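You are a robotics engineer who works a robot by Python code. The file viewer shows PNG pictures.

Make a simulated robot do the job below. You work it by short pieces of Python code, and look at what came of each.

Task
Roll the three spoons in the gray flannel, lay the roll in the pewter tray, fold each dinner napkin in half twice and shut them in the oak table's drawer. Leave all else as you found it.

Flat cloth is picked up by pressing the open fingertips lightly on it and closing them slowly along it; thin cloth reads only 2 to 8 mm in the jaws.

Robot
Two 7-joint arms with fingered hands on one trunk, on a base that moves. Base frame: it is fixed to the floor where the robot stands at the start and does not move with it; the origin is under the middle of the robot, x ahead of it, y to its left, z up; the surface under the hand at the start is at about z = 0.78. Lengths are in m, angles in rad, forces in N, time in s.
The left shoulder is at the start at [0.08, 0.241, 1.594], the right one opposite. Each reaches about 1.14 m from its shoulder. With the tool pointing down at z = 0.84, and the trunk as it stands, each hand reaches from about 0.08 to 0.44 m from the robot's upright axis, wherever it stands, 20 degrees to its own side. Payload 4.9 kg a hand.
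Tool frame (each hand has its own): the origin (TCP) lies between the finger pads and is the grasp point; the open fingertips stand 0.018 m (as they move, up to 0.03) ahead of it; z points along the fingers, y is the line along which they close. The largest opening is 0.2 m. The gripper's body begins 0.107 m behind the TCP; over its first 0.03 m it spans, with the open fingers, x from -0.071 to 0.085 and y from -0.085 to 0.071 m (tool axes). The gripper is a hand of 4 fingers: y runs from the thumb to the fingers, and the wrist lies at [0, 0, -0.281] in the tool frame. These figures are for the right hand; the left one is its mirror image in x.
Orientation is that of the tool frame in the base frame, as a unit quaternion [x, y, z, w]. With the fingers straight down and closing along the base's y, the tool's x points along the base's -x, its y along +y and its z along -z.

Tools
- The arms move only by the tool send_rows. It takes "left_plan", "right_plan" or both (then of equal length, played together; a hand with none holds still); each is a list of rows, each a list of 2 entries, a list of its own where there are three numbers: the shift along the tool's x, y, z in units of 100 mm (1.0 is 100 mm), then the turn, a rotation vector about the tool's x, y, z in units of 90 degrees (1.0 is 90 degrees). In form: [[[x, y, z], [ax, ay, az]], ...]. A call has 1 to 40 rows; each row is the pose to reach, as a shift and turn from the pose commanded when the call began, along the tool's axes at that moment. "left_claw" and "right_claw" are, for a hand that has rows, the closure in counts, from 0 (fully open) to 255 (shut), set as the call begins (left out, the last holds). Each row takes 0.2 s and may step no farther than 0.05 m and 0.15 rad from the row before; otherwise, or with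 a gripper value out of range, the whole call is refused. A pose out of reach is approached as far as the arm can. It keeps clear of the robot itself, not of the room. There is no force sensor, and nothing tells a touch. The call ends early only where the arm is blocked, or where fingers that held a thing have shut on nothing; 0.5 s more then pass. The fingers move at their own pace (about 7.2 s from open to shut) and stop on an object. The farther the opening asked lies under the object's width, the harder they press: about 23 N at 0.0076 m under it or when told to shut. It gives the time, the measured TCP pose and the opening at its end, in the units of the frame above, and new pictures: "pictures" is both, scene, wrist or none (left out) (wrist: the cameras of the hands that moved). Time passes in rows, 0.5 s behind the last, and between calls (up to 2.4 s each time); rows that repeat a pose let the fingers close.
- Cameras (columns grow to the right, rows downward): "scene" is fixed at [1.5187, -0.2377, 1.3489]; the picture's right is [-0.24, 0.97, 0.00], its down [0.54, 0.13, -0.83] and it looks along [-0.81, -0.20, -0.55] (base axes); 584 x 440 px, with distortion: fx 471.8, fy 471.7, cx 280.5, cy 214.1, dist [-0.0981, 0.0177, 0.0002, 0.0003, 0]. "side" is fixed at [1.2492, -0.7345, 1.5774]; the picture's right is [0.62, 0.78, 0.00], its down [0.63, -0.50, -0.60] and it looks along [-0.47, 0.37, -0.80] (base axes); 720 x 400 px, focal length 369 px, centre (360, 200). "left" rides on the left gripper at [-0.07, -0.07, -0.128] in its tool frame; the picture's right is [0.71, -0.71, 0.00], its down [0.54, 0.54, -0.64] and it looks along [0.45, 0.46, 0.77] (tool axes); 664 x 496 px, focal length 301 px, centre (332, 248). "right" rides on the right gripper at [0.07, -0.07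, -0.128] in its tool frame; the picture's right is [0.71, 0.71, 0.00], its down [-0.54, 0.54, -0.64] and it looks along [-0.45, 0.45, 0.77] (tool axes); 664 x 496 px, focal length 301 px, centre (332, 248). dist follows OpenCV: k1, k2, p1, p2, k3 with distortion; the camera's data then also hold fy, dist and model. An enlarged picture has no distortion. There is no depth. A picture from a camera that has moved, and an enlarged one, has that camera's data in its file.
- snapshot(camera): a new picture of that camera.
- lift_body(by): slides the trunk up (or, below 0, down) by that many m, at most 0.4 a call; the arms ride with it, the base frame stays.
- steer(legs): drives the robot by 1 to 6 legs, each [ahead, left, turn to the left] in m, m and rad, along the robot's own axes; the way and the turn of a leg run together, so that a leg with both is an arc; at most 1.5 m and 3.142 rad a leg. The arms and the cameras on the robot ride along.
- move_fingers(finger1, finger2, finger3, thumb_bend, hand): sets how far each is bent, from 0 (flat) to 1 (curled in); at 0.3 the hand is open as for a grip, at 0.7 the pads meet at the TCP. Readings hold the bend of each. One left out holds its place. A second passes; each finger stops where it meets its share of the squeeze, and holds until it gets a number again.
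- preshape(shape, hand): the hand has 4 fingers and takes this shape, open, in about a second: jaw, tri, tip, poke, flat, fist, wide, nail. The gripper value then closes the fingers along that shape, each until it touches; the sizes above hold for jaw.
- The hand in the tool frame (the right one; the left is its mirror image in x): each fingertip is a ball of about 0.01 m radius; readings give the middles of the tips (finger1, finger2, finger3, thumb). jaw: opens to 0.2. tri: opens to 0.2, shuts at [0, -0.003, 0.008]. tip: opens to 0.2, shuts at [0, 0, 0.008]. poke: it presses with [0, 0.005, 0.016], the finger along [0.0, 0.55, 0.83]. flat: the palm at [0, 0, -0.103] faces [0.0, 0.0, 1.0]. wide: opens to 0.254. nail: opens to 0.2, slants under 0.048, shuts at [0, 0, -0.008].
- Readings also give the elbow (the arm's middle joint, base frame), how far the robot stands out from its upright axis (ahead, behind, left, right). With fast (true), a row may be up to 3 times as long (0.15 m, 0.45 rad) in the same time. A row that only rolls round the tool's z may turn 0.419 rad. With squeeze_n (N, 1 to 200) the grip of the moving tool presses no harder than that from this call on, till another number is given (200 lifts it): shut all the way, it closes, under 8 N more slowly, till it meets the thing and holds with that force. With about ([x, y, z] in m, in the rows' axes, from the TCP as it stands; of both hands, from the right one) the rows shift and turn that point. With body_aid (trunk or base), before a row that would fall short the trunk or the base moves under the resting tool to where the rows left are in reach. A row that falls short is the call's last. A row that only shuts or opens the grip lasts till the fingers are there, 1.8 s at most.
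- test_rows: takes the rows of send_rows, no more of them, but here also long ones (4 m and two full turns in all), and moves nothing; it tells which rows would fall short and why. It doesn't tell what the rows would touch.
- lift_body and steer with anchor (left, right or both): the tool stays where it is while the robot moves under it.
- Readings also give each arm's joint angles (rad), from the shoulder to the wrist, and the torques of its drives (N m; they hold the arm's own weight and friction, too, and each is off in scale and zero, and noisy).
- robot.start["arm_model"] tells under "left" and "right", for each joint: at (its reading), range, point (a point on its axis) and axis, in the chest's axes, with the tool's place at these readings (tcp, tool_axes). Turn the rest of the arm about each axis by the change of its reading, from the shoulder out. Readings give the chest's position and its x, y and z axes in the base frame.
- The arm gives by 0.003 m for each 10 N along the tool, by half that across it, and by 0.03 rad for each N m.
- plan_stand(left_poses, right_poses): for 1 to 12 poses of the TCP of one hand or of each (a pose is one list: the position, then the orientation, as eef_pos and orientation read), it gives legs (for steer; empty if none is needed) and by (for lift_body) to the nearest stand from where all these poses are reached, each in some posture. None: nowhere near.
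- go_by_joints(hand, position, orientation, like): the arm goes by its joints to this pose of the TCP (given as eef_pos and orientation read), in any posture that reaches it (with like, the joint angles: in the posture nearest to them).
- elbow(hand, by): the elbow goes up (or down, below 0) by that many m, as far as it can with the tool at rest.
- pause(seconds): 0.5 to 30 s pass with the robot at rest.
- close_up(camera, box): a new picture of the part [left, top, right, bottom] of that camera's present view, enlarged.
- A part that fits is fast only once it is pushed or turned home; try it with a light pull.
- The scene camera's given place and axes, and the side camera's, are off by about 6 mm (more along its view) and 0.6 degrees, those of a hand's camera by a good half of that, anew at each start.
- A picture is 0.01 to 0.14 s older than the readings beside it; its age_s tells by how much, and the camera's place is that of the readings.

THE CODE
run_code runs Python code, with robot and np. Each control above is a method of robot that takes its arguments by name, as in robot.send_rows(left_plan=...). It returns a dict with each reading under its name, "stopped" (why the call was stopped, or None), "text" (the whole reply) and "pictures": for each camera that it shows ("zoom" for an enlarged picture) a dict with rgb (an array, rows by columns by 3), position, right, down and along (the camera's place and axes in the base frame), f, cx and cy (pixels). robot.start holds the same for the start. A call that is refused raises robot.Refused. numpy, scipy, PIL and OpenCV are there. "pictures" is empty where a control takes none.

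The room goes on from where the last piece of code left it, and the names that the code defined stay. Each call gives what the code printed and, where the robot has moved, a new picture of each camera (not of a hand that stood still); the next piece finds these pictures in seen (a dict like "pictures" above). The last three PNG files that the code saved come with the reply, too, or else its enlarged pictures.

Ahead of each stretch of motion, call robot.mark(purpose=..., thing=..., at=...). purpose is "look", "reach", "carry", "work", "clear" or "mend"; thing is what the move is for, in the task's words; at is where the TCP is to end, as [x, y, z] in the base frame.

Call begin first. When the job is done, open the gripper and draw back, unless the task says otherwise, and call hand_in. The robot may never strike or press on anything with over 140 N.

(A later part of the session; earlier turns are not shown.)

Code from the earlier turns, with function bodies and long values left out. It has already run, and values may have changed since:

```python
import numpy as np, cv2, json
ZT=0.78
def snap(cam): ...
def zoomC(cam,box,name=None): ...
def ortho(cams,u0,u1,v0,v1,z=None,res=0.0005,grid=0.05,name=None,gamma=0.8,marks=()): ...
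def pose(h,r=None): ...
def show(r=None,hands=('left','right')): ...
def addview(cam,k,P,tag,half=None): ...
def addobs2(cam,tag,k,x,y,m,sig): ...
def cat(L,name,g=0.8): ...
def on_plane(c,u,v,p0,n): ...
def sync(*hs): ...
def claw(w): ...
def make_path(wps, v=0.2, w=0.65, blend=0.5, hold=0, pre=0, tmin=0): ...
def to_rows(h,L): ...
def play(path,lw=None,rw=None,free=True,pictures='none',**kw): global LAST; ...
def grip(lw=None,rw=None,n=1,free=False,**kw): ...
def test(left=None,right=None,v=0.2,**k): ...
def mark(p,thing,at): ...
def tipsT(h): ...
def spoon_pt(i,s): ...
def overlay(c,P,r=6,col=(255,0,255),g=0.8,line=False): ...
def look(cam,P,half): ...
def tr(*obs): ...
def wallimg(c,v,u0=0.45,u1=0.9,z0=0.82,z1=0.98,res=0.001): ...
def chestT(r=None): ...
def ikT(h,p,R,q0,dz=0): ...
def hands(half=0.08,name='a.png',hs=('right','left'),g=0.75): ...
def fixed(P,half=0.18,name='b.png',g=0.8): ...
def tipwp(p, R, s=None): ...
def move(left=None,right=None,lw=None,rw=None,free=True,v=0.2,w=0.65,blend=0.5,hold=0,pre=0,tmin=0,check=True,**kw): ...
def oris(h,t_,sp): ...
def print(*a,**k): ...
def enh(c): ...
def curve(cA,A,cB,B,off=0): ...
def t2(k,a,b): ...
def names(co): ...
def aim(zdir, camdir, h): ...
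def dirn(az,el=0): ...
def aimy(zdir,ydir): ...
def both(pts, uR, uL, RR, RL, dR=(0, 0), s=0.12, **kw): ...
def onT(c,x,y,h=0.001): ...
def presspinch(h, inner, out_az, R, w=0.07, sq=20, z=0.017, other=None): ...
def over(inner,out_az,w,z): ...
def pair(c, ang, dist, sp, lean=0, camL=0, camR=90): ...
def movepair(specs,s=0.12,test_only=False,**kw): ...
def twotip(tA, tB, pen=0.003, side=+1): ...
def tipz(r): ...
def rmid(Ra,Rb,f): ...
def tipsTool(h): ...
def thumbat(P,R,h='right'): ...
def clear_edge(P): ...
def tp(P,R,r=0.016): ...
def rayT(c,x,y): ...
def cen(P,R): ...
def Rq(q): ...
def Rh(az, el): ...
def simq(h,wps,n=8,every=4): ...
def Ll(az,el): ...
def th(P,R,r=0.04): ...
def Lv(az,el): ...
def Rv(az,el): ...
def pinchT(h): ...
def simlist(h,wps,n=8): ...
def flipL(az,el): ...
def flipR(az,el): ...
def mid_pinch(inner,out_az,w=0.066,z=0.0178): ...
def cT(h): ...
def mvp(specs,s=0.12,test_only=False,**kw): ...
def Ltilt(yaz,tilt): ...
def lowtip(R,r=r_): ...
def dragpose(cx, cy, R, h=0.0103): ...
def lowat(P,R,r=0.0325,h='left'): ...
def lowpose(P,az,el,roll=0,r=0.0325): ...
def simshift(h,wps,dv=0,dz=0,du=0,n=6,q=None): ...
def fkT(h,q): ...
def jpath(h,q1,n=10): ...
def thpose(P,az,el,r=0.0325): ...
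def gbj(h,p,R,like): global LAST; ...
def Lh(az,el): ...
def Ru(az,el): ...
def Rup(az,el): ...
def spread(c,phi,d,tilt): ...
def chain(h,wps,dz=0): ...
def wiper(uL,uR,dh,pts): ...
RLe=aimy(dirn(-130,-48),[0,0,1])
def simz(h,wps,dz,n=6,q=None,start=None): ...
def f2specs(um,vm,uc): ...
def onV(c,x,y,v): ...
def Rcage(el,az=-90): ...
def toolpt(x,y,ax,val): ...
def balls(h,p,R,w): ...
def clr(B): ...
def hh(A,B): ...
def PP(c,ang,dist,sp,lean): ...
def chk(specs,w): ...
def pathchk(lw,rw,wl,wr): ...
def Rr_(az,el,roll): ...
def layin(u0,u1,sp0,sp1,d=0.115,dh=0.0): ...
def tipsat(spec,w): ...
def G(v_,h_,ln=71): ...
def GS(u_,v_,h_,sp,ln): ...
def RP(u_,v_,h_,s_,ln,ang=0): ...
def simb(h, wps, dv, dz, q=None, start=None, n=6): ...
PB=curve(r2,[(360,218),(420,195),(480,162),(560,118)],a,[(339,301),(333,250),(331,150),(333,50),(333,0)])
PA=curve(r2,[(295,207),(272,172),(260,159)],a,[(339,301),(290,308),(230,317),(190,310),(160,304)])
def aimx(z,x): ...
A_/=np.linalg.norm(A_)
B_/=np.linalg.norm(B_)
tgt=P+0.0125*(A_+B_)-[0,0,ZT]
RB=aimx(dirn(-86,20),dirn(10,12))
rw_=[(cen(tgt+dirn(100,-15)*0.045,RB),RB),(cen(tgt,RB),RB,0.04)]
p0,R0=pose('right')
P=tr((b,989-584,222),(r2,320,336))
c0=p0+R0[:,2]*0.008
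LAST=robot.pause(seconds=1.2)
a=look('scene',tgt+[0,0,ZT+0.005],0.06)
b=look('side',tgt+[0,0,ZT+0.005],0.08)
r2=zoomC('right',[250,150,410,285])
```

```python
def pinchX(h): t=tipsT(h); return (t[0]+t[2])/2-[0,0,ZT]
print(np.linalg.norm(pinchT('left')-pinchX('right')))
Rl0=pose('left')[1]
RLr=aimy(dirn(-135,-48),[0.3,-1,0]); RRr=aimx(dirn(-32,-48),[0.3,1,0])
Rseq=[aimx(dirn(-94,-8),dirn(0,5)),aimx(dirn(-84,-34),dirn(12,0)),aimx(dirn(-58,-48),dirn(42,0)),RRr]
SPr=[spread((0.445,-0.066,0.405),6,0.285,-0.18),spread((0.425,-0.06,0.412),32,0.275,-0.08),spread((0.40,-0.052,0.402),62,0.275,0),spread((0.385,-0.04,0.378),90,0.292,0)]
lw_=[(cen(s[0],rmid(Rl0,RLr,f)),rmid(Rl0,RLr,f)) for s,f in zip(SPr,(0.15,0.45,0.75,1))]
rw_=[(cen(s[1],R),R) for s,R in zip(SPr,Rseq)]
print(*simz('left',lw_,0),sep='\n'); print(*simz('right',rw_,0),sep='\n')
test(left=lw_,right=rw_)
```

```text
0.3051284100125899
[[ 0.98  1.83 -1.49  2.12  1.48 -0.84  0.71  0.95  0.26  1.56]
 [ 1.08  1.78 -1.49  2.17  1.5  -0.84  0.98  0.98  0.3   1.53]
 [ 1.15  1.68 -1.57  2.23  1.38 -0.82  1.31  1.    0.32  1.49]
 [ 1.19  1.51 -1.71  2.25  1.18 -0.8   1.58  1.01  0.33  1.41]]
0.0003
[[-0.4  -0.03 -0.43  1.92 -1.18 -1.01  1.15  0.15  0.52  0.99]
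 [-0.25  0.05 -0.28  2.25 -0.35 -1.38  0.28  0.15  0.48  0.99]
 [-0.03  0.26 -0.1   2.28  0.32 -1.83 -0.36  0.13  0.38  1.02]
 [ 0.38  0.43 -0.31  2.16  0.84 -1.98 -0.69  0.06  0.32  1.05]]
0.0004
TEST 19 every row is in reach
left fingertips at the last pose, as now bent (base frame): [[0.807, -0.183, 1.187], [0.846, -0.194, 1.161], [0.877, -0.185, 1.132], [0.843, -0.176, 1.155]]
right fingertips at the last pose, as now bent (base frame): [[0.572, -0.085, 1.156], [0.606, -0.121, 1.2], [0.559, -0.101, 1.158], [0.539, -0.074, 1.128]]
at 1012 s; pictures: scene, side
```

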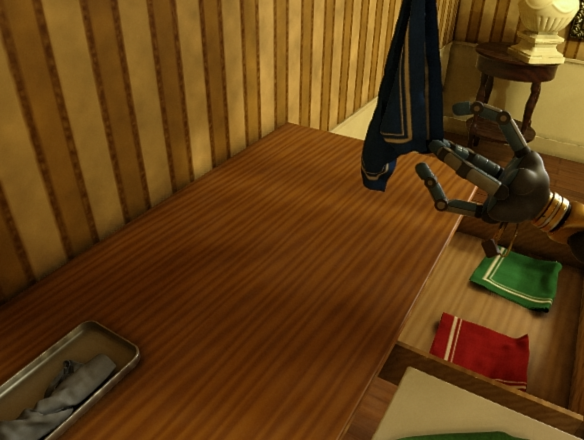

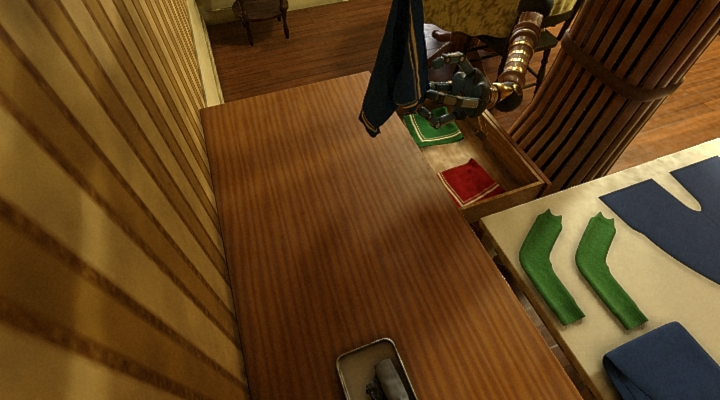

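```python
mark('work','blue dinner napkin',rw_[-1][0])
move(left=lw_,right=rw_,v=0.12,w=0.55,hold=4)
show(); pl,pr=pinchT('left'),pinchX('right'); print(pl,pr,np.linalg.norm(pl-pr))
a=look('scene',(0.385,-0.04,ZT+0.2),0.28); b=look('side',(0.385,-0.04,ZT+0.2),0.34)
cat([a['rgb'],b['rgb']],'a.png',0.55)
```

```text
rows 26 err mm/deg {'left': ([-0.2, 0.9, 0.5], np.float64(0.4)), 'right': ([-0.3, -0.5, -0.0], np.float64(0.3))} w {'left': 0.0325, 'right': 0.0304}
t 1017.3 stopped None base [ 0.363  0.615 -1.57 ] chest z 1.4388
left [ 0.5346 -0.0354  1.1636] y [ 0.46 -0.85  0.25] z [-0.47 -0.47 -0.75] w 0.0325 fingers q [ 1.2   1.52 -1.71  2.26  1.18 -0.8   1.58] elb [1.01 0.34 1.41]
right [ 0.2341 -0.0376  1.1631] y [ 0.72 -0.22  0.65] z [ 0.57 -0.35 -0.74] w 0.0304 fingers q [ 0.29  0.42 -0.21  2.18  0.82 -2.02 -0.71] elb [0.07 0.32 1.05]
[ 0.53142447 -0.03974871  0.37838363] [ 0.23845247 -0.04072484  0.37818391] 0.2929736954131887
a.png [(443, 584), (400, 720)]
at 1018 s; pictures: scene, right, left, side, a.png
```

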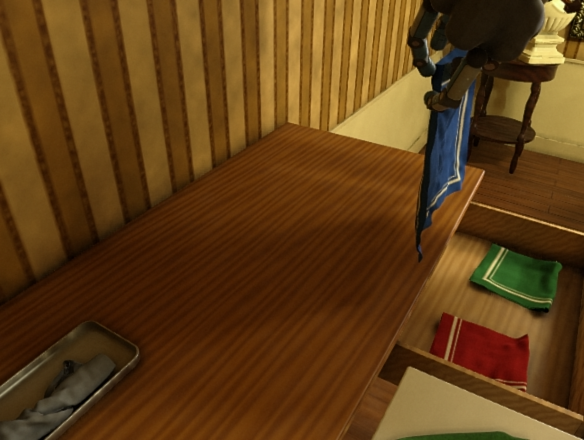

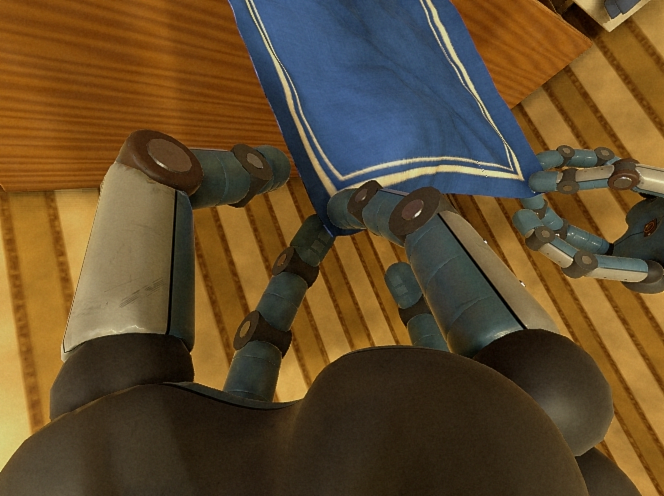

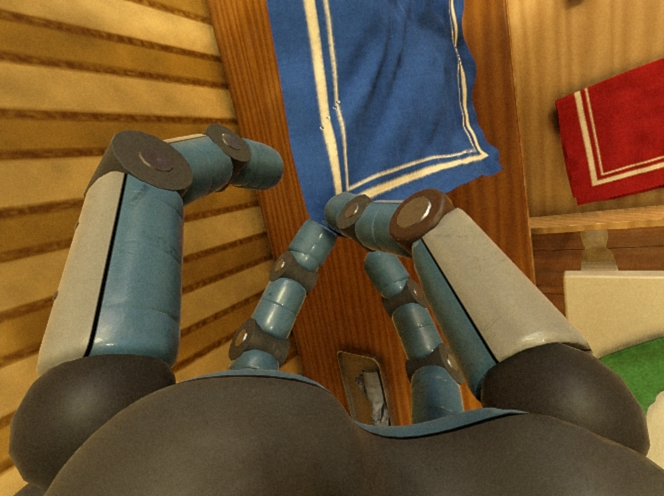

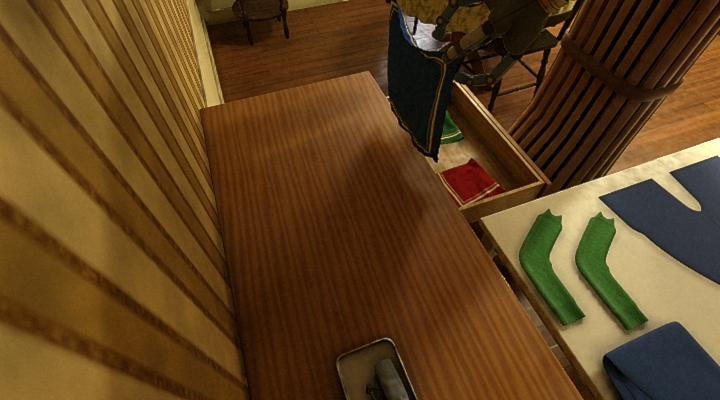

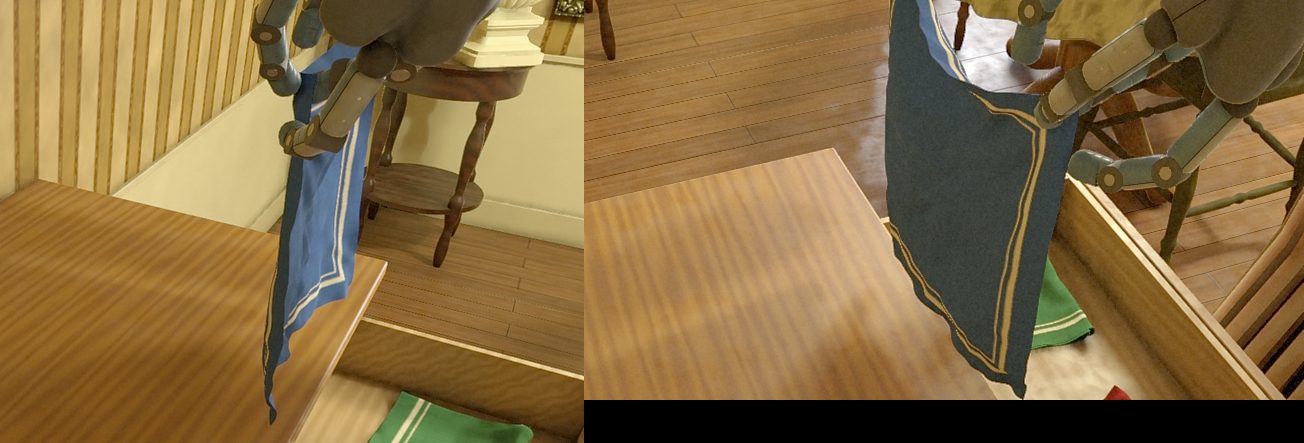

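```python
sc=snap('scene'); sd=snap('side')
cat([sc['rgb'],sd['rgb']],'a.png',1.0) if isinstance(sc,dict) else print(type(sc))
print(pinchT('left'),pinchX('right'))
```

```text
a.png [(440, 584), (400, 720)]
[ 0.53142447 -0.03974871  0.37838363] [ 0.23845247 -0.04072484  0.37818391]
at 1019 s; pictures: a.png
```

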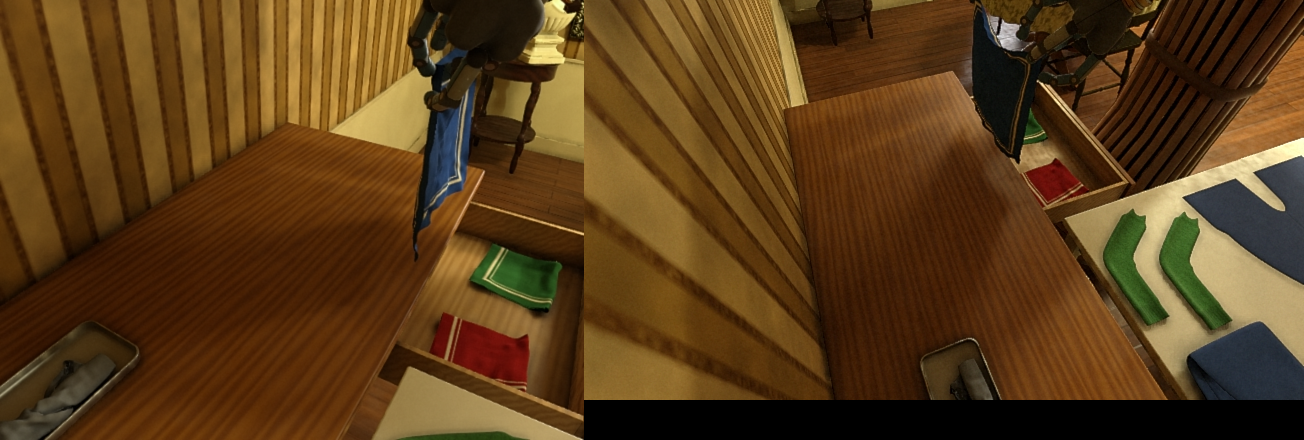

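```python
c1=look('scene',[0.385,-0.04,ZT+0.15],0.22); c2=look('side',[0.385,-0.04,ZT+0.18],0.25)
cl=snap('left'); cr=snap('right')
cat([c1['rgb'],c2['rgb']],'a.png',0.7); cat([cl['rgb'],cr['rgb']],'b.png',0.7)
```

```text
a.png [(443, 584), (400, 720)]
b.png [(496, 664), (496, 664)]
at 1019 s; pictures: a.png, b.png
```

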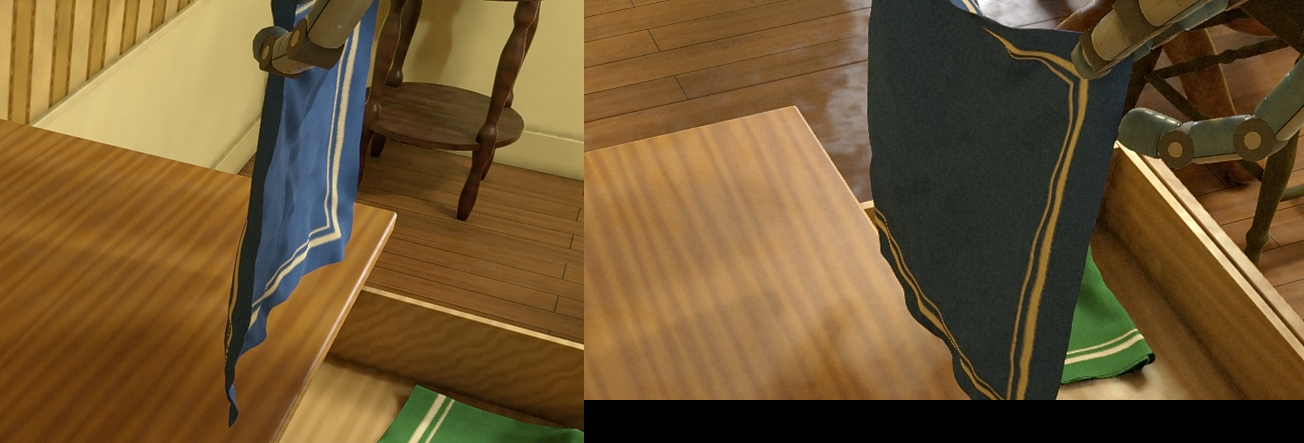

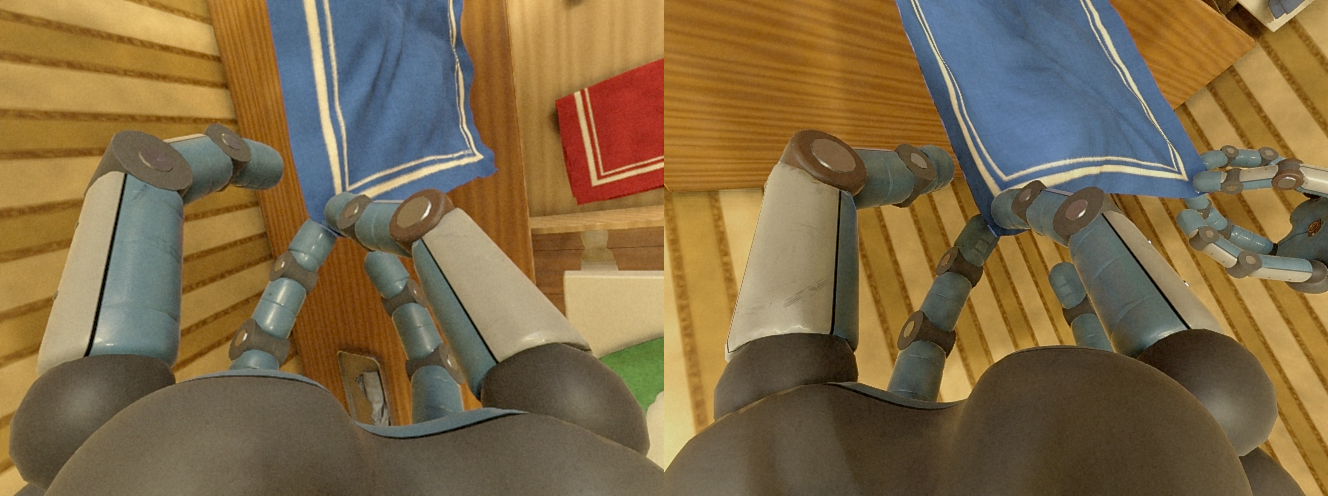

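```python
pL=tr((c1,233,427),(cl,497,172))
c3=snap('side')
pL2=tr((c1,233,427),(c3,1018-584,162))
pR=tr((c1,343,259),(c2,876-584,222))
print(onV(c1,343,259,-0.04) if callable(onV) else '')
lw,rw=wiper(0.531,0.238,0,[(0.032,0.36),(0.036,0.28),(-0.04,0.228),(-0.158,0.162),(-0.275,0.128)])
print(test(left=lw,right=rw))
```

```text
[ 0.5354 -0.0161  0.0598] err 1.8
[ 0.5264 -0.0149  0.0555] err 2.5
[ 0.2282 -0.0143  0.0436] err 6.2
[ 0.02248756 -0.04       -0.0607545 ]
TEST 16 every row is in reach
left fingertips at the last pose, as now bent (base frame): [[0.733, -0.407, 0.936], [0.772, -0.417, 0.91], [0.803, -0.409, 0.881], [0.768, -0.4, 0.905]]
right fingertips at the last pose, as now bent (base frame): [[0.497, -0.309, 0.907], [0.531, -0.345, 0.951], [0.484, -0.324, 0.909], [0.464, -0.297, 0.879]]
{'stopped': None, 'text': 'every row is in reach\nleft fingertips at the last pose, as now bent (base frame): [[0.733, -0.407, 0.936], [0.772, -0.417, 0.91], [0.803, -0.409, 0.881], [0.768, -0.4, 0.905]]\nright fingertips at the last pose, as now bent (base frame): [[0.497, -0.309, 0.907], [0.531, -0.345, 0.951], [0.484, -0.324, 0.909], [0.464, -0.297, 0.879]]', 'every row is in reach': '', 'left fingertips at the last pose, as now bent (base frame)': [[0.733, -0.407, 0.936], [0.772, -0.417, 0.91], [0.803, -0.409, 0.881], [0.768, -0.4, 0.905]], 'right fingertips at the last pose, as now bent (base frame)': [[0.497, -0.309, 0.907], [0.531, -0.345, 0.951], [0.484, -0.324, 0.909], [0.464, -0.297, 0.879]], 'pictures': {}}
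at 1019 s; pictures: scene, side
```

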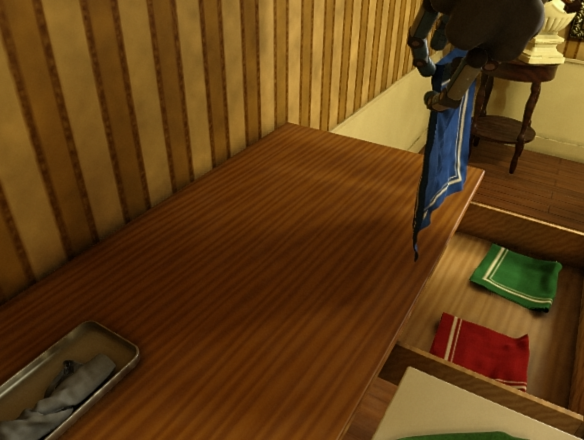

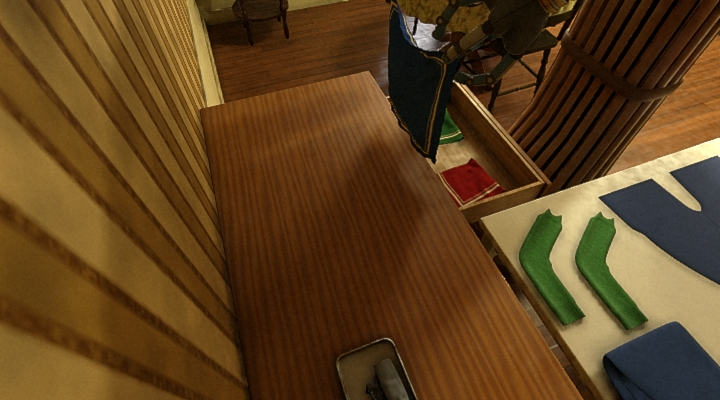

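```python
c1=look('scene',[0.228,-0.014,ZT+0.05],0.07); c2=look('side',[0.228,-0.014,ZT+0.05],0.09)
cat([c1['rgb'],c2['rgb']],'a.png',0.7)
```

```text
a.png [(443, 584), (400, 720)]
at 1019 s; pictures: a.png
```

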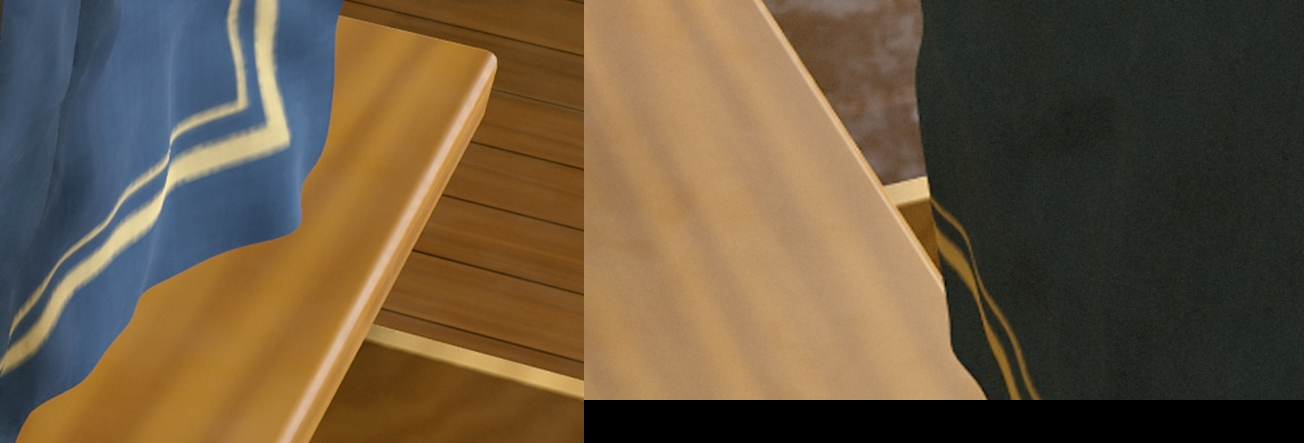

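```python
o,d=rayT(c1,300,228)
for u_ in (0.20,0.215,0.23): print(np.round(o+d*(u_-o[0])/d[0]-[0,0,ZT],3))
lw,rw=wiper(0.531,0.238,0,[(0.028,0.36),(0.034,0.28),(-0.04,0.228),(-0.158,0.162),(-0.275,0.128)])
mark('work','blue dinner napkin: lay it down for the first fold',lw[-1][0])
r=move(left=lw,right=rw,v=0.10)
show(); print(pinchT('left'),pinchX('right'))
```

```text
[ 0.2   -0.014  0.034]
[ 0.215 -0.012  0.043]
[ 0.23  -0.01   0.051]
rows 28 err mm/deg {'left': ([0.9, -0.1, 0.1], np.float64(0.3)), 'right': ([-0.9, -1.0, 0.8], np.float64(0.2))} w {'left': 0.0325, 'right': 0.0304}
t 1026.0 stopped None base [ 0.363  0.615 -1.57 ] chest z 1.4384
left [ 0.5357 -0.2713  0.9132] y [ 0.46 -0.85  0.24] z [-0.47 -0.47 -0.74] w 0.0325 fingers q [ 0.74  1.25 -1.88  1.28  1.56 -0.48  0.88] elb [0.86 0.2  1.29]
right [ 0.2326 -0.2731  0.9139] y [ 0.72 -0.22  0.65] z [ 0.56 -0.36 -0.74] w 0.0304 fingers q [ 0.28  0.62 -0.36  1.15  0.81 -1.31 -1.18] elb [0.06 0.25 1.1 ]
[ 0.5325334  -0.27566307  0.12799564] [ 0.2368928  -0.27629505  0.12898988]
at 1026 s; pictures: scene, right, left, side
```

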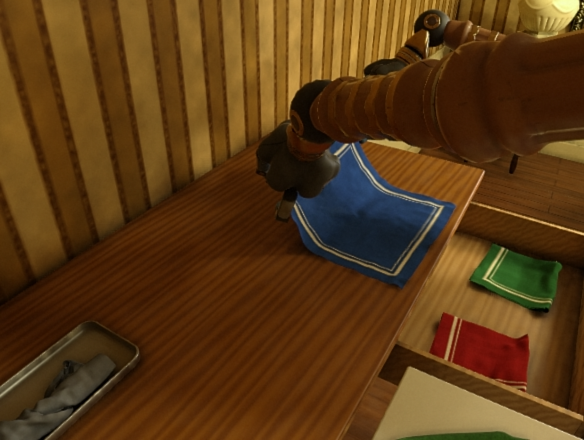

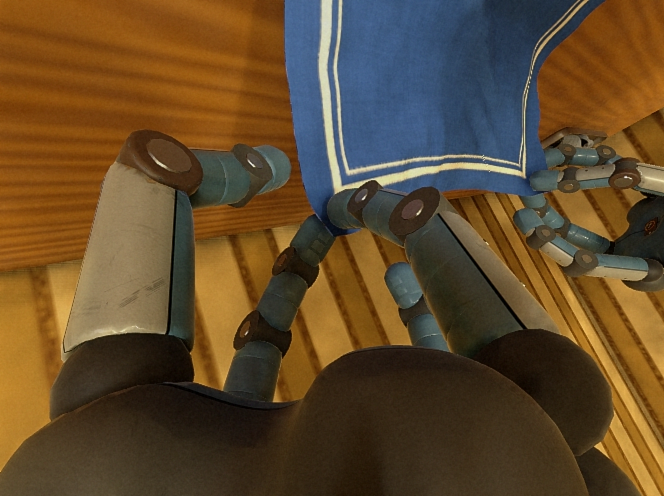

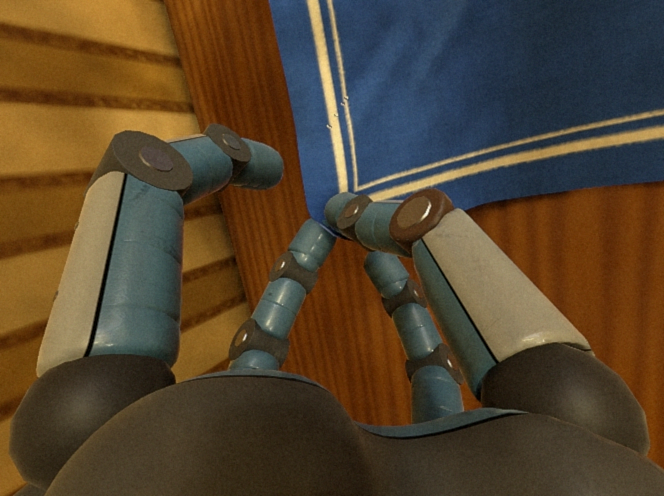

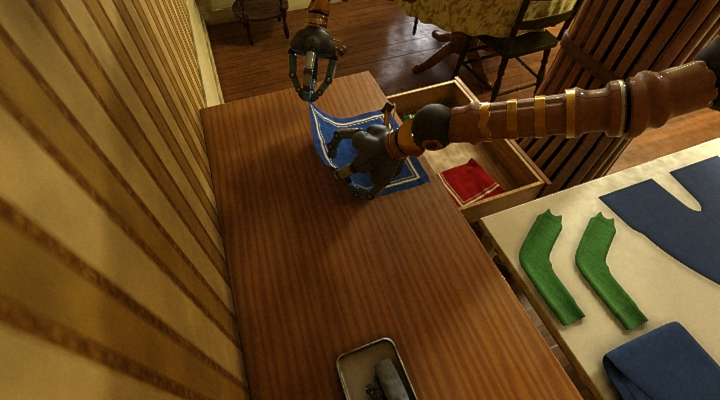

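```python
c1=look('scene',[0.385,-0.08,ZT+0.0],0.19); c2=look('side',[0.385,-0.08,ZT],0.25)
cat([c1['rgb'],c2['rgb']],'a.png',0.7)
ortho([c1],0.17,0.6,-0.3,0.03,z=ZT+0.003,res=0.0006,name='b.png')
```

```text
a.png [(443, 584), (400, 720)]
at 1026 s; pictures: a.png, b.png
```

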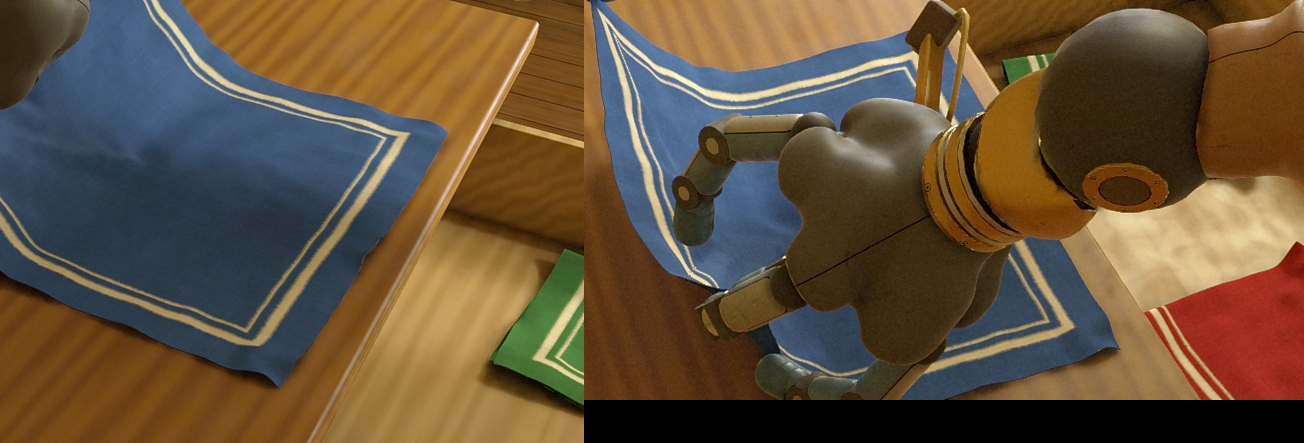

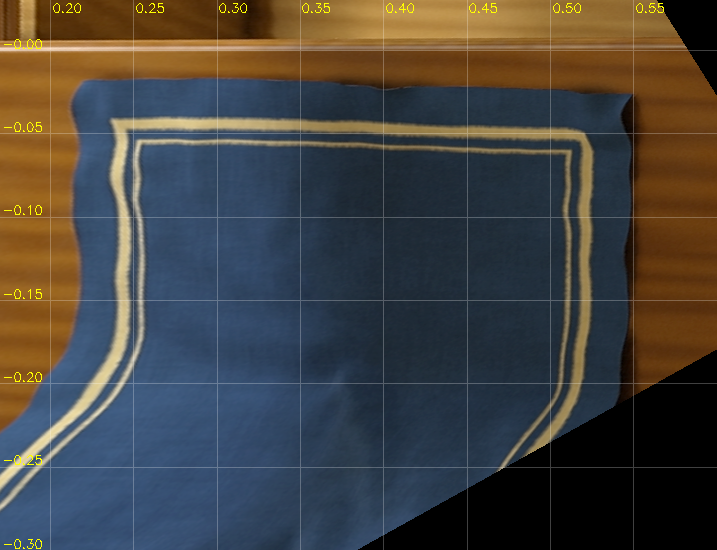

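```python
RRe2=aimx(dirn(-50,-48),[0,0,-1])
print(np.round(RLe,2)); print(np.round(RRe2,2))
arc=[(-0.209,0.136,0.3),(-0.130,0.110,0.7),(-0.079,0.072,1),(-0.050,0.040,1)]
lw=[];rw=[]
for v_,h_,f in arc:
    Rl=rmid(RLr,RLe,f); Rr=rmid(RRr,RRe2,f)
    lw.append((cen((0.532,v_-0.004,h_),Rl),Rl)); rw.append((cen((0.236,v_+0.004,h_),Rr),Rr))
test(left=lw,right=rw)
print(simz('left',lw,0)); print(simz('right',rw,0))
print(np.round(tipsTool('left'),3)); print(np.round(tipsTool('right'),3))
for h,R,P in (('left',RLe,(0.532,-0.047,0.022)),('right',RRe2,(0.236,-0.036,0.022))):
    print(h,np.round(cen(P,R)+np.array(tipsTool(h))@R.T-[0,0,ZT],3))
```

```text
[[ 0.77 -0.48 -0.43]
 [-0.64 -0.57 -0.51]
 [-0.    0.67 -0.74]]
[[-0.48  0.77  0.43]
 [ 0.57  0.64 -0.51]
 [-0.67  0.   -0.74]]
TEST 13 every row is in reach
left fingertips at the last pose, as now bent (base frame): [[0.815, -0.159, 0.818], [0.834, -0.202, 0.826], [0.862, -0.235, 0.818], [0.845, -0.195, 0.812]]
right fingertips at the last pose, as now bent (base frame): [[0.559, -0.091, 0.812], [0.622, -0.074, 0.818], [0.565, -0.105, 0.825], [0.521, -0.114, 0.818]]
(array([[ 0.83,  1.32, -1.99,  1.51,  1.28, -0.42,  0.89,  0.9 ,  0.22,  1.31],
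       [ 0.95,  1.3 , -2.09,  1.73,  0.84, -0.43,  0.83,  0.93,  0.26,  1.3 ],
       [ 1.01,  1.24, -2.18,  1.8 ,  0.55, -0.44,  0.7 ,  0.94,  0.28,  1.27],
       [ 1.07,  1.17, -2.21,  1.8 ,  0.46, -0.45,  0.69,  0.94,  0.31,  1.24]]), np.float64(0.0005))
(array([[ 0.38,  0.45, -0.45,  1.47,  0.7 , -1.38, -1.41,  0.06,  0.31,  1.05],
       [ 0.5 ,  0.21, -0.53,  1.74,  0.56, -1.37, -1.85,  0.08,  0.41,  1.01],
       [ 0.56,  0.02, -0.54,  1.83,  0.49, -1.28, -2.29,  0.12,  0.48,  0.99],
       [ 0.58, -0.07, -0.52,  1.84,  0.48, -1.24, -2.37,  0.14,  0.51,  0.99]]), np.float64(0.0001))
[[-0.047  0.     0.008]
 [ 0.001  0.011  0.008]
 [ 0.042  0.     0.008]
 [ 0.    -0.009  0.008]]
[[ 0.01  -0.     0.007]
 [-0.     0.065  0.008]
 [-0.011  0.     0.008]
 [-0.    -0.044  0.008]]
left [[ 0.496 -0.017  0.022]
 [ 0.527 -0.053  0.029]
 [ 0.564 -0.075  0.022]
 [ 0.536 -0.042  0.016]]
right [[ 0.231 -0.03   0.016]
 [ 0.286  0.006  0.022]
 [ 0.241 -0.042  0.029]
 [ 0.202 -0.065  0.022]]
at 1026 s; pictures: scene, side
```

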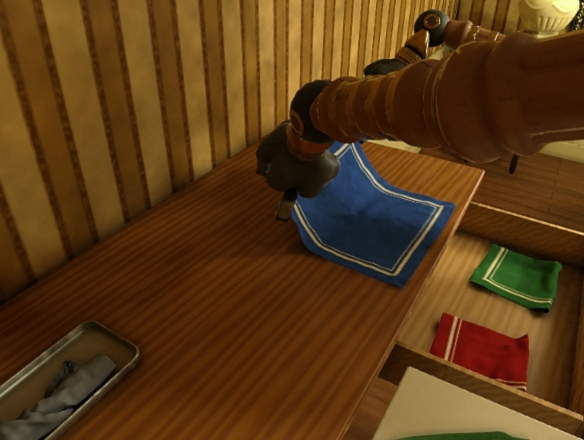

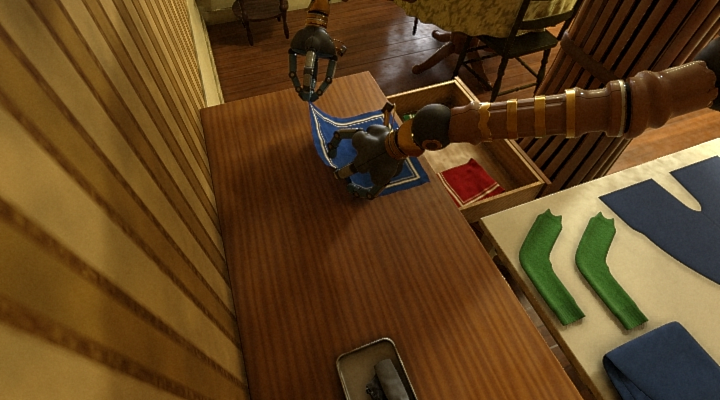

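```python
mark('work','blue dinner napkin: first fold',lw[-1][0])
r=move(left=lw,right=rw,v=0.11)
show(); print(pinchT('left'),pinchX('right'))
c1=look('scene',[0.385,-0.08,ZT+0.0],0.19); c2=look('side',[0.385,-0.08,ZT],0.25)
cat([c1['rgb'],c2['rgb']],'a.png',0.7)
```

```text
rows 15 err mm/deg {'left': ([0.2, -0.1, -0.7], np.float64(0.2)), 'right': ([-0.1, 0.2, -0.9], np.float64(0.5))} w {'left': 0.0325, 'right': 0.0307}
t 1029.5 stopped None base [ 0.363  0.615 -1.57 ] chest z 1.4379
left [ 0.5357 -0.05    0.8244] y [-0.47 -0.57  0.67] z [-0.43 -0.52 -0.74] w 0.0325 fingers q [ 1.07  1.17 -2.22  1.81  0.44 -0.45  0.71] elb [0.94 0.32 1.24]
right [ 0.2324 -0.0417  0.8242] y [0.76 0.65 0.  ] z [ 0.44 -0.51 -0.74] w 0.0307 fingers q [ 0.57 -0.07 -0.5   1.84  0.49 -1.24 -2.38] elb [0.14 0.52 0.99]
[ 0.53208677 -0.05480107  0.03977668] [ 0.23606599 -0.04586551  0.03951825]
a.png [(443, 584), (400, 720)]
at 1029 s; pictures: scene, right, left, side, a.png
```

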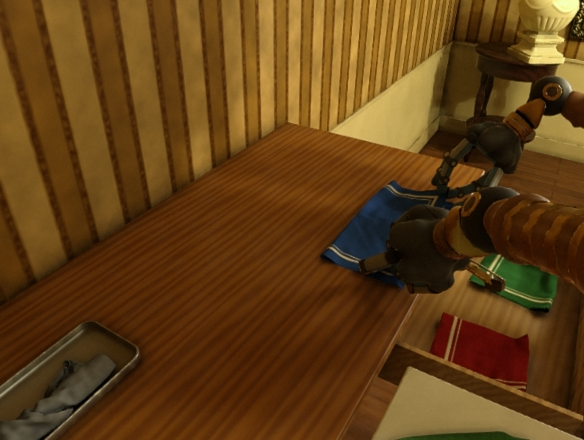

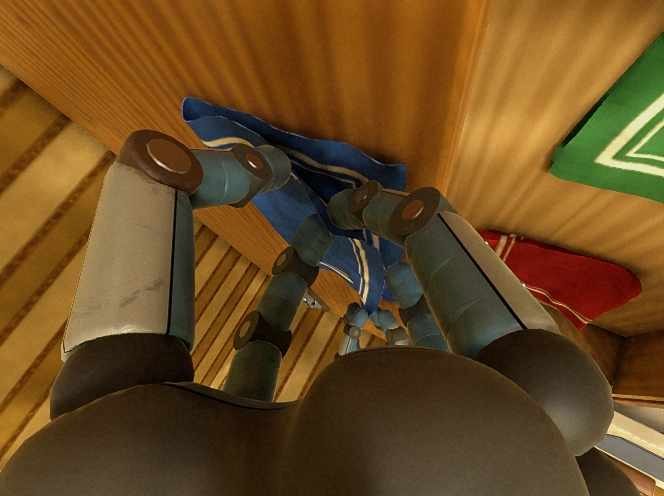

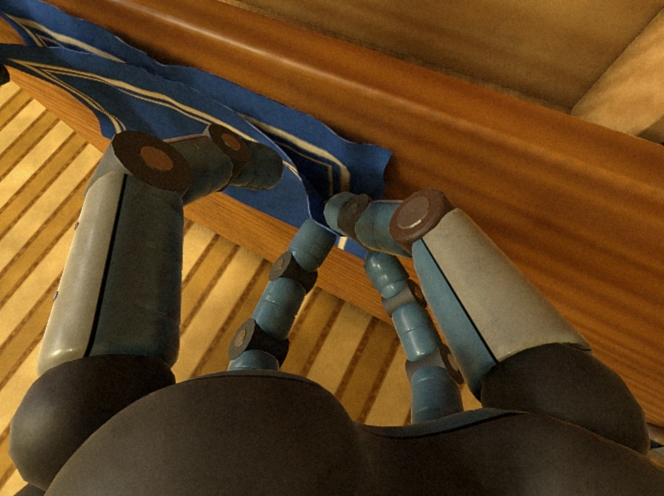

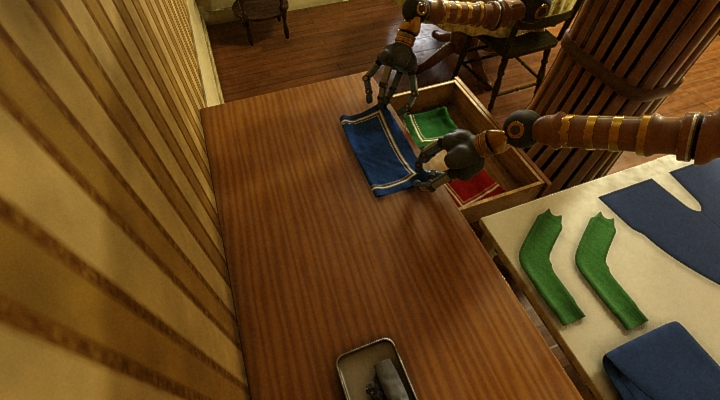

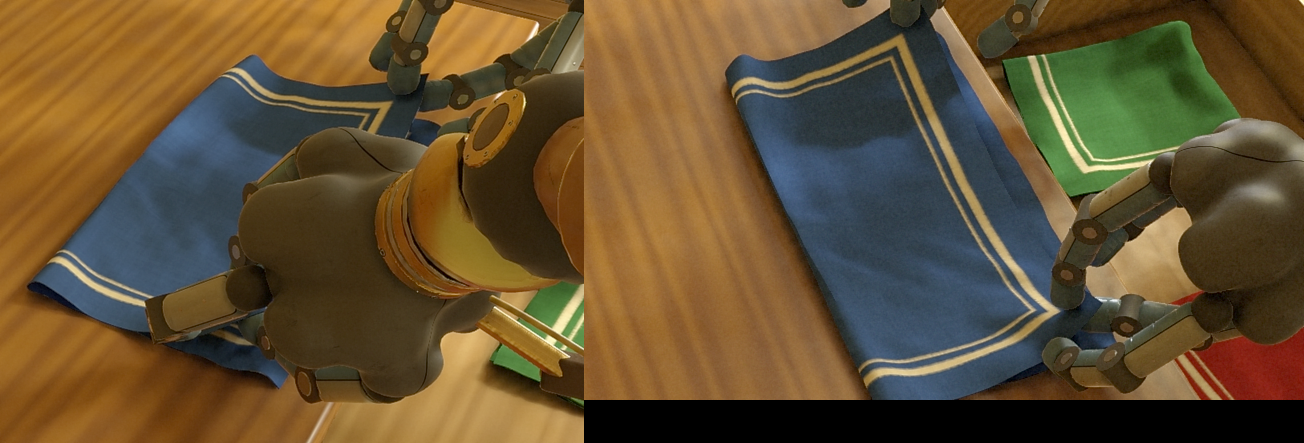

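```python
tr((c1,392,101),(c2,903-584,35))
print('R tip',onT(c1,427,74,0.04), 'L tip', onT(c2,1101-584,298,0.045),'L stripe',onT(c2,1058-584,310,0.033))
print('lower L', onT(c1,279,387,0.003),'fold',onT(c1,28,287,0.005),onT(c1,250,56,0.01))
print('hem mid top', onT(c2,996-584,180,0.012), 'lower',onT(c2,1020-584,160,0.003))
```

```text
[ 0.2482 -0.0559  0.031 ] err 0.3
[ 0.2121 -0.0425]
[ 0.5362 -0.041 ]
[ 0.5271 -0.0645]
R tip [ 0.21210039 -0.04249056  0.81919145] L tip [ 0.53623877 -0.04100039  0.82419145] L stripe [ 0.5270765  -0.06453729  0.81219145]
[ 0.5484 -0.0265]
[ 0.546  -0.1902]
[ 0.2018 -0.1776]
lower L [ 0.54840509 -0.02651662  0.78219145] fold [ 0.54603334 -0.19019544  0.78419145] [ 0.20177405 -0.17761457  0.78919145]
[ 0.3903 -0.0437]
[ 0.3702 -0.0153]
hem mid top [ 0.39032603 -0.04373751  0.79119145] lower [ 0.37016597 -0.01529592  0.78219145]
at 1029 s; pictures: none, as the robot has not moved
```

```python
lw=[(cen((0.531,-0.044,0.022),RLe),RLe)]; rw=[(cen((0.233,-0.036,0.022),RRe2),RRe2)]
mark('work','blue dinner napkin: first fold',lw[-1][0])
r=move(left=lw,right=rw,v=0.05)
show(); print(pinchT('left'),pinchX('right'))
c1=look('scene',[0.385,-0.08,ZT+0.0],0.19); c2=look('side',[0.385,-0.08,ZT],0.27)
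cat([c1['rgb'],c2['rgb']],'a.png',0.7)
print({k:v for k,v in LAST.items() if 'bend' in k or 'bent' in k})
```

```text
rows 5 err mm/deg {'left': ([-0.5, 0.0, 0.4], np.float64(0.2)), 'right': ([-0.5, -0.0, -0.0], np.float64(0.4))} w {'left': 0.0325, 'right': 0.0307}
t 1030.8 stopped None base [ 0.363  0.615 -1.57 ] chest z 1.4379
left [ 0.534  -0.0399  0.8075] y [-0.47 -0.57  0.67] z [-0.43 -0.52 -0.74] w 0.0325 fingers q [ 1.09  1.13 -2.23  1.8   0.41 -0.45  0.7 ] elb [0.94 0.33 1.22]
right [ 0.2291 -0.0319  0.8071] y [ 0.76  0.65 -0.01] z [ 0.43 -0.51 -0.75] w 0.0307 fingers q [ 0.57 -0.1  -0.48  1.83  0.48 -1.22 -2.41] elb [0.14 0.53 0.99]
[ 0.53041692 -0.04471239  0.02287668] [ 0.23265138 -0.03610597  0.02236015]
a.png [(443, 584), (400, 720)]
{'left_bend': [0.55, 0.7, 0.57, 0.7], 'right_bend': [0.7, 0.48, 0.7, 0.57]}
at 1031 s; pictures: scene, right, left, side, a.png
```

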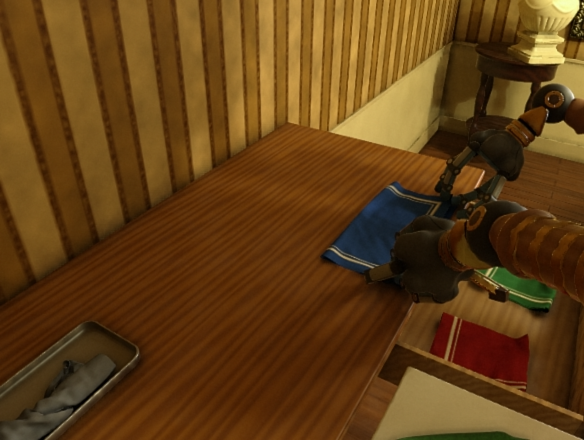

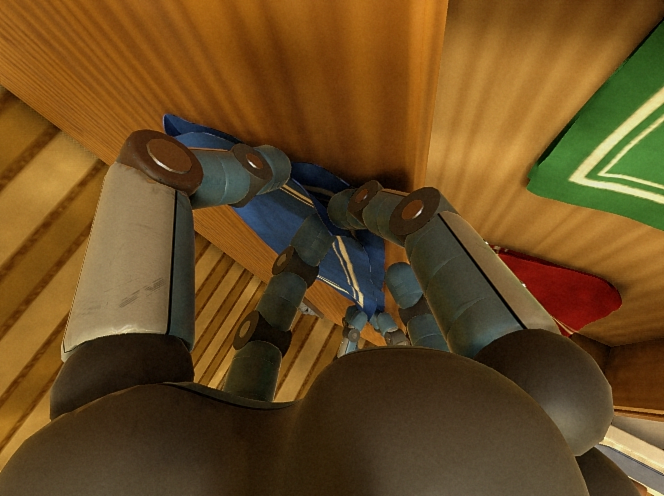

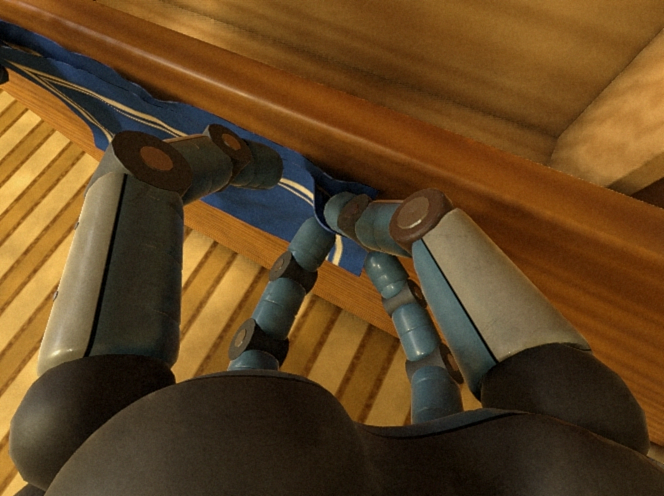

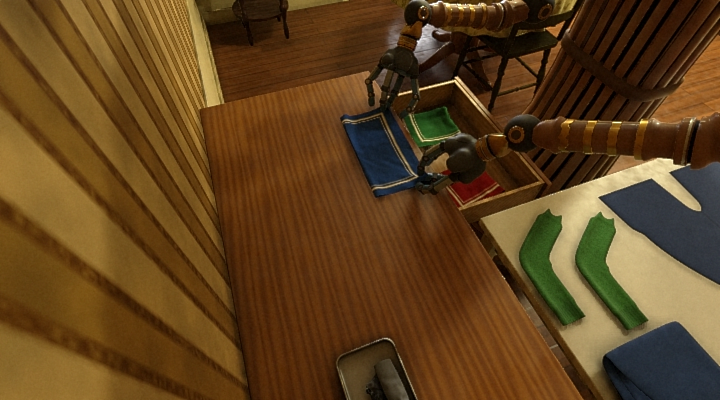

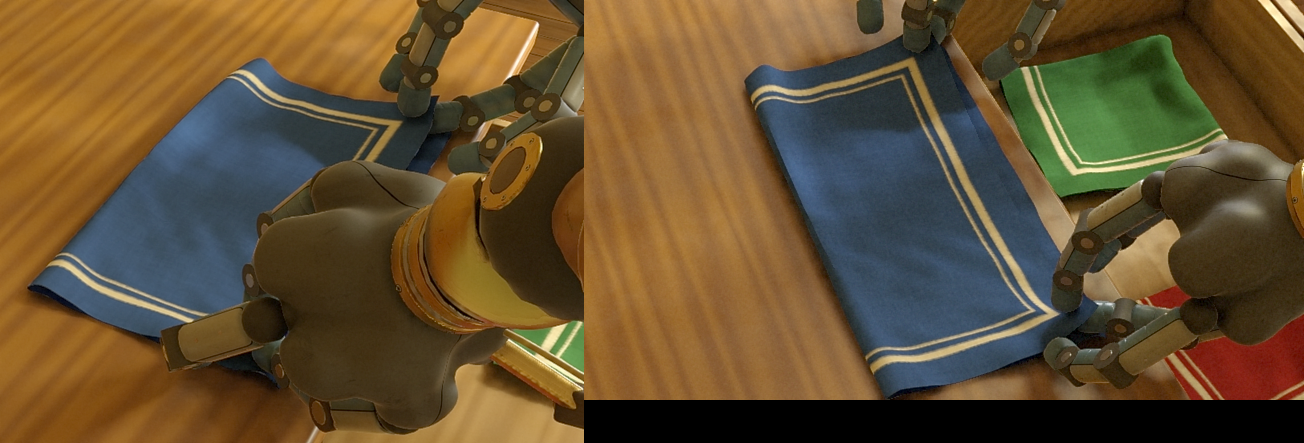

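```python
pl,_=pose('left'); pr,_=pose('right')
dl=np.array([0.64,0.77,0]); dr=np.array([-0.64,0.77,0])
lw=[(pl+dl*0.033,RLe),(pl+dl*0.055+[0,0,0.035],RLe)]; rw=[(pr+dr*0.033,RRe2),(pr+dr*0.055+[0,0,0.035],RRe2)]
mark('clear','blue dinner napkin',lw[-1][0])
LAST=robot.move_fingers(finger2=0.62,hand='left'); sync()
LAST=robot.move_fingers(finger3=0.62,hand='right'); sync()
r=move(left=lw,right=rw,v=0.06)
show()
c1=look('scene',[0.385,-0.08,ZT+0.0],0.19); c2=look('side',[0.385,-0.08,ZT],0.27)
cat([c1['rgb'],c2['rgb']],'a.png',0.7)
ortho([c2],0.17,0.6,-0.24,0.03,z=ZT+0.006,res=0.0006,name='b.png');
```

```text
rows 9 err mm/deg {'left': ([0.1, -0.7, 0.2], np.float64(0.5)), 'right': ([-0.0, -0.2, 0.1], np.float64(0.4))} w {'left': 0.0322, 'right': 0.0298}
t 1035.6 stopped None base [ 0.363  0.615 -1.57 ] chest z 1.4379
left [0.5692 0.0018 0.8427] y [-0.48 -0.57  0.66] z [-0.43 -0.51 -0.75] w 0.0322 fingers q [ 1.21  1.22 -2.28  1.95  0.42 -0.46  0.69] elb [0.98 0.36 1.26]
right [0.1939 0.0102 0.8422] y [0.77 0.64 0.  ] z [ 0.43 -0.52 -0.74] w 0.0298 fingers q [ 0.6  -0.18 -0.39  1.98  0.51 -1.35 -2.48] elb [0.16 0.56 0.99]
a.png [(443, 584), (400, 720)]
at 1036 s; pictures: scene, right, left, side, a.png, b.png
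```

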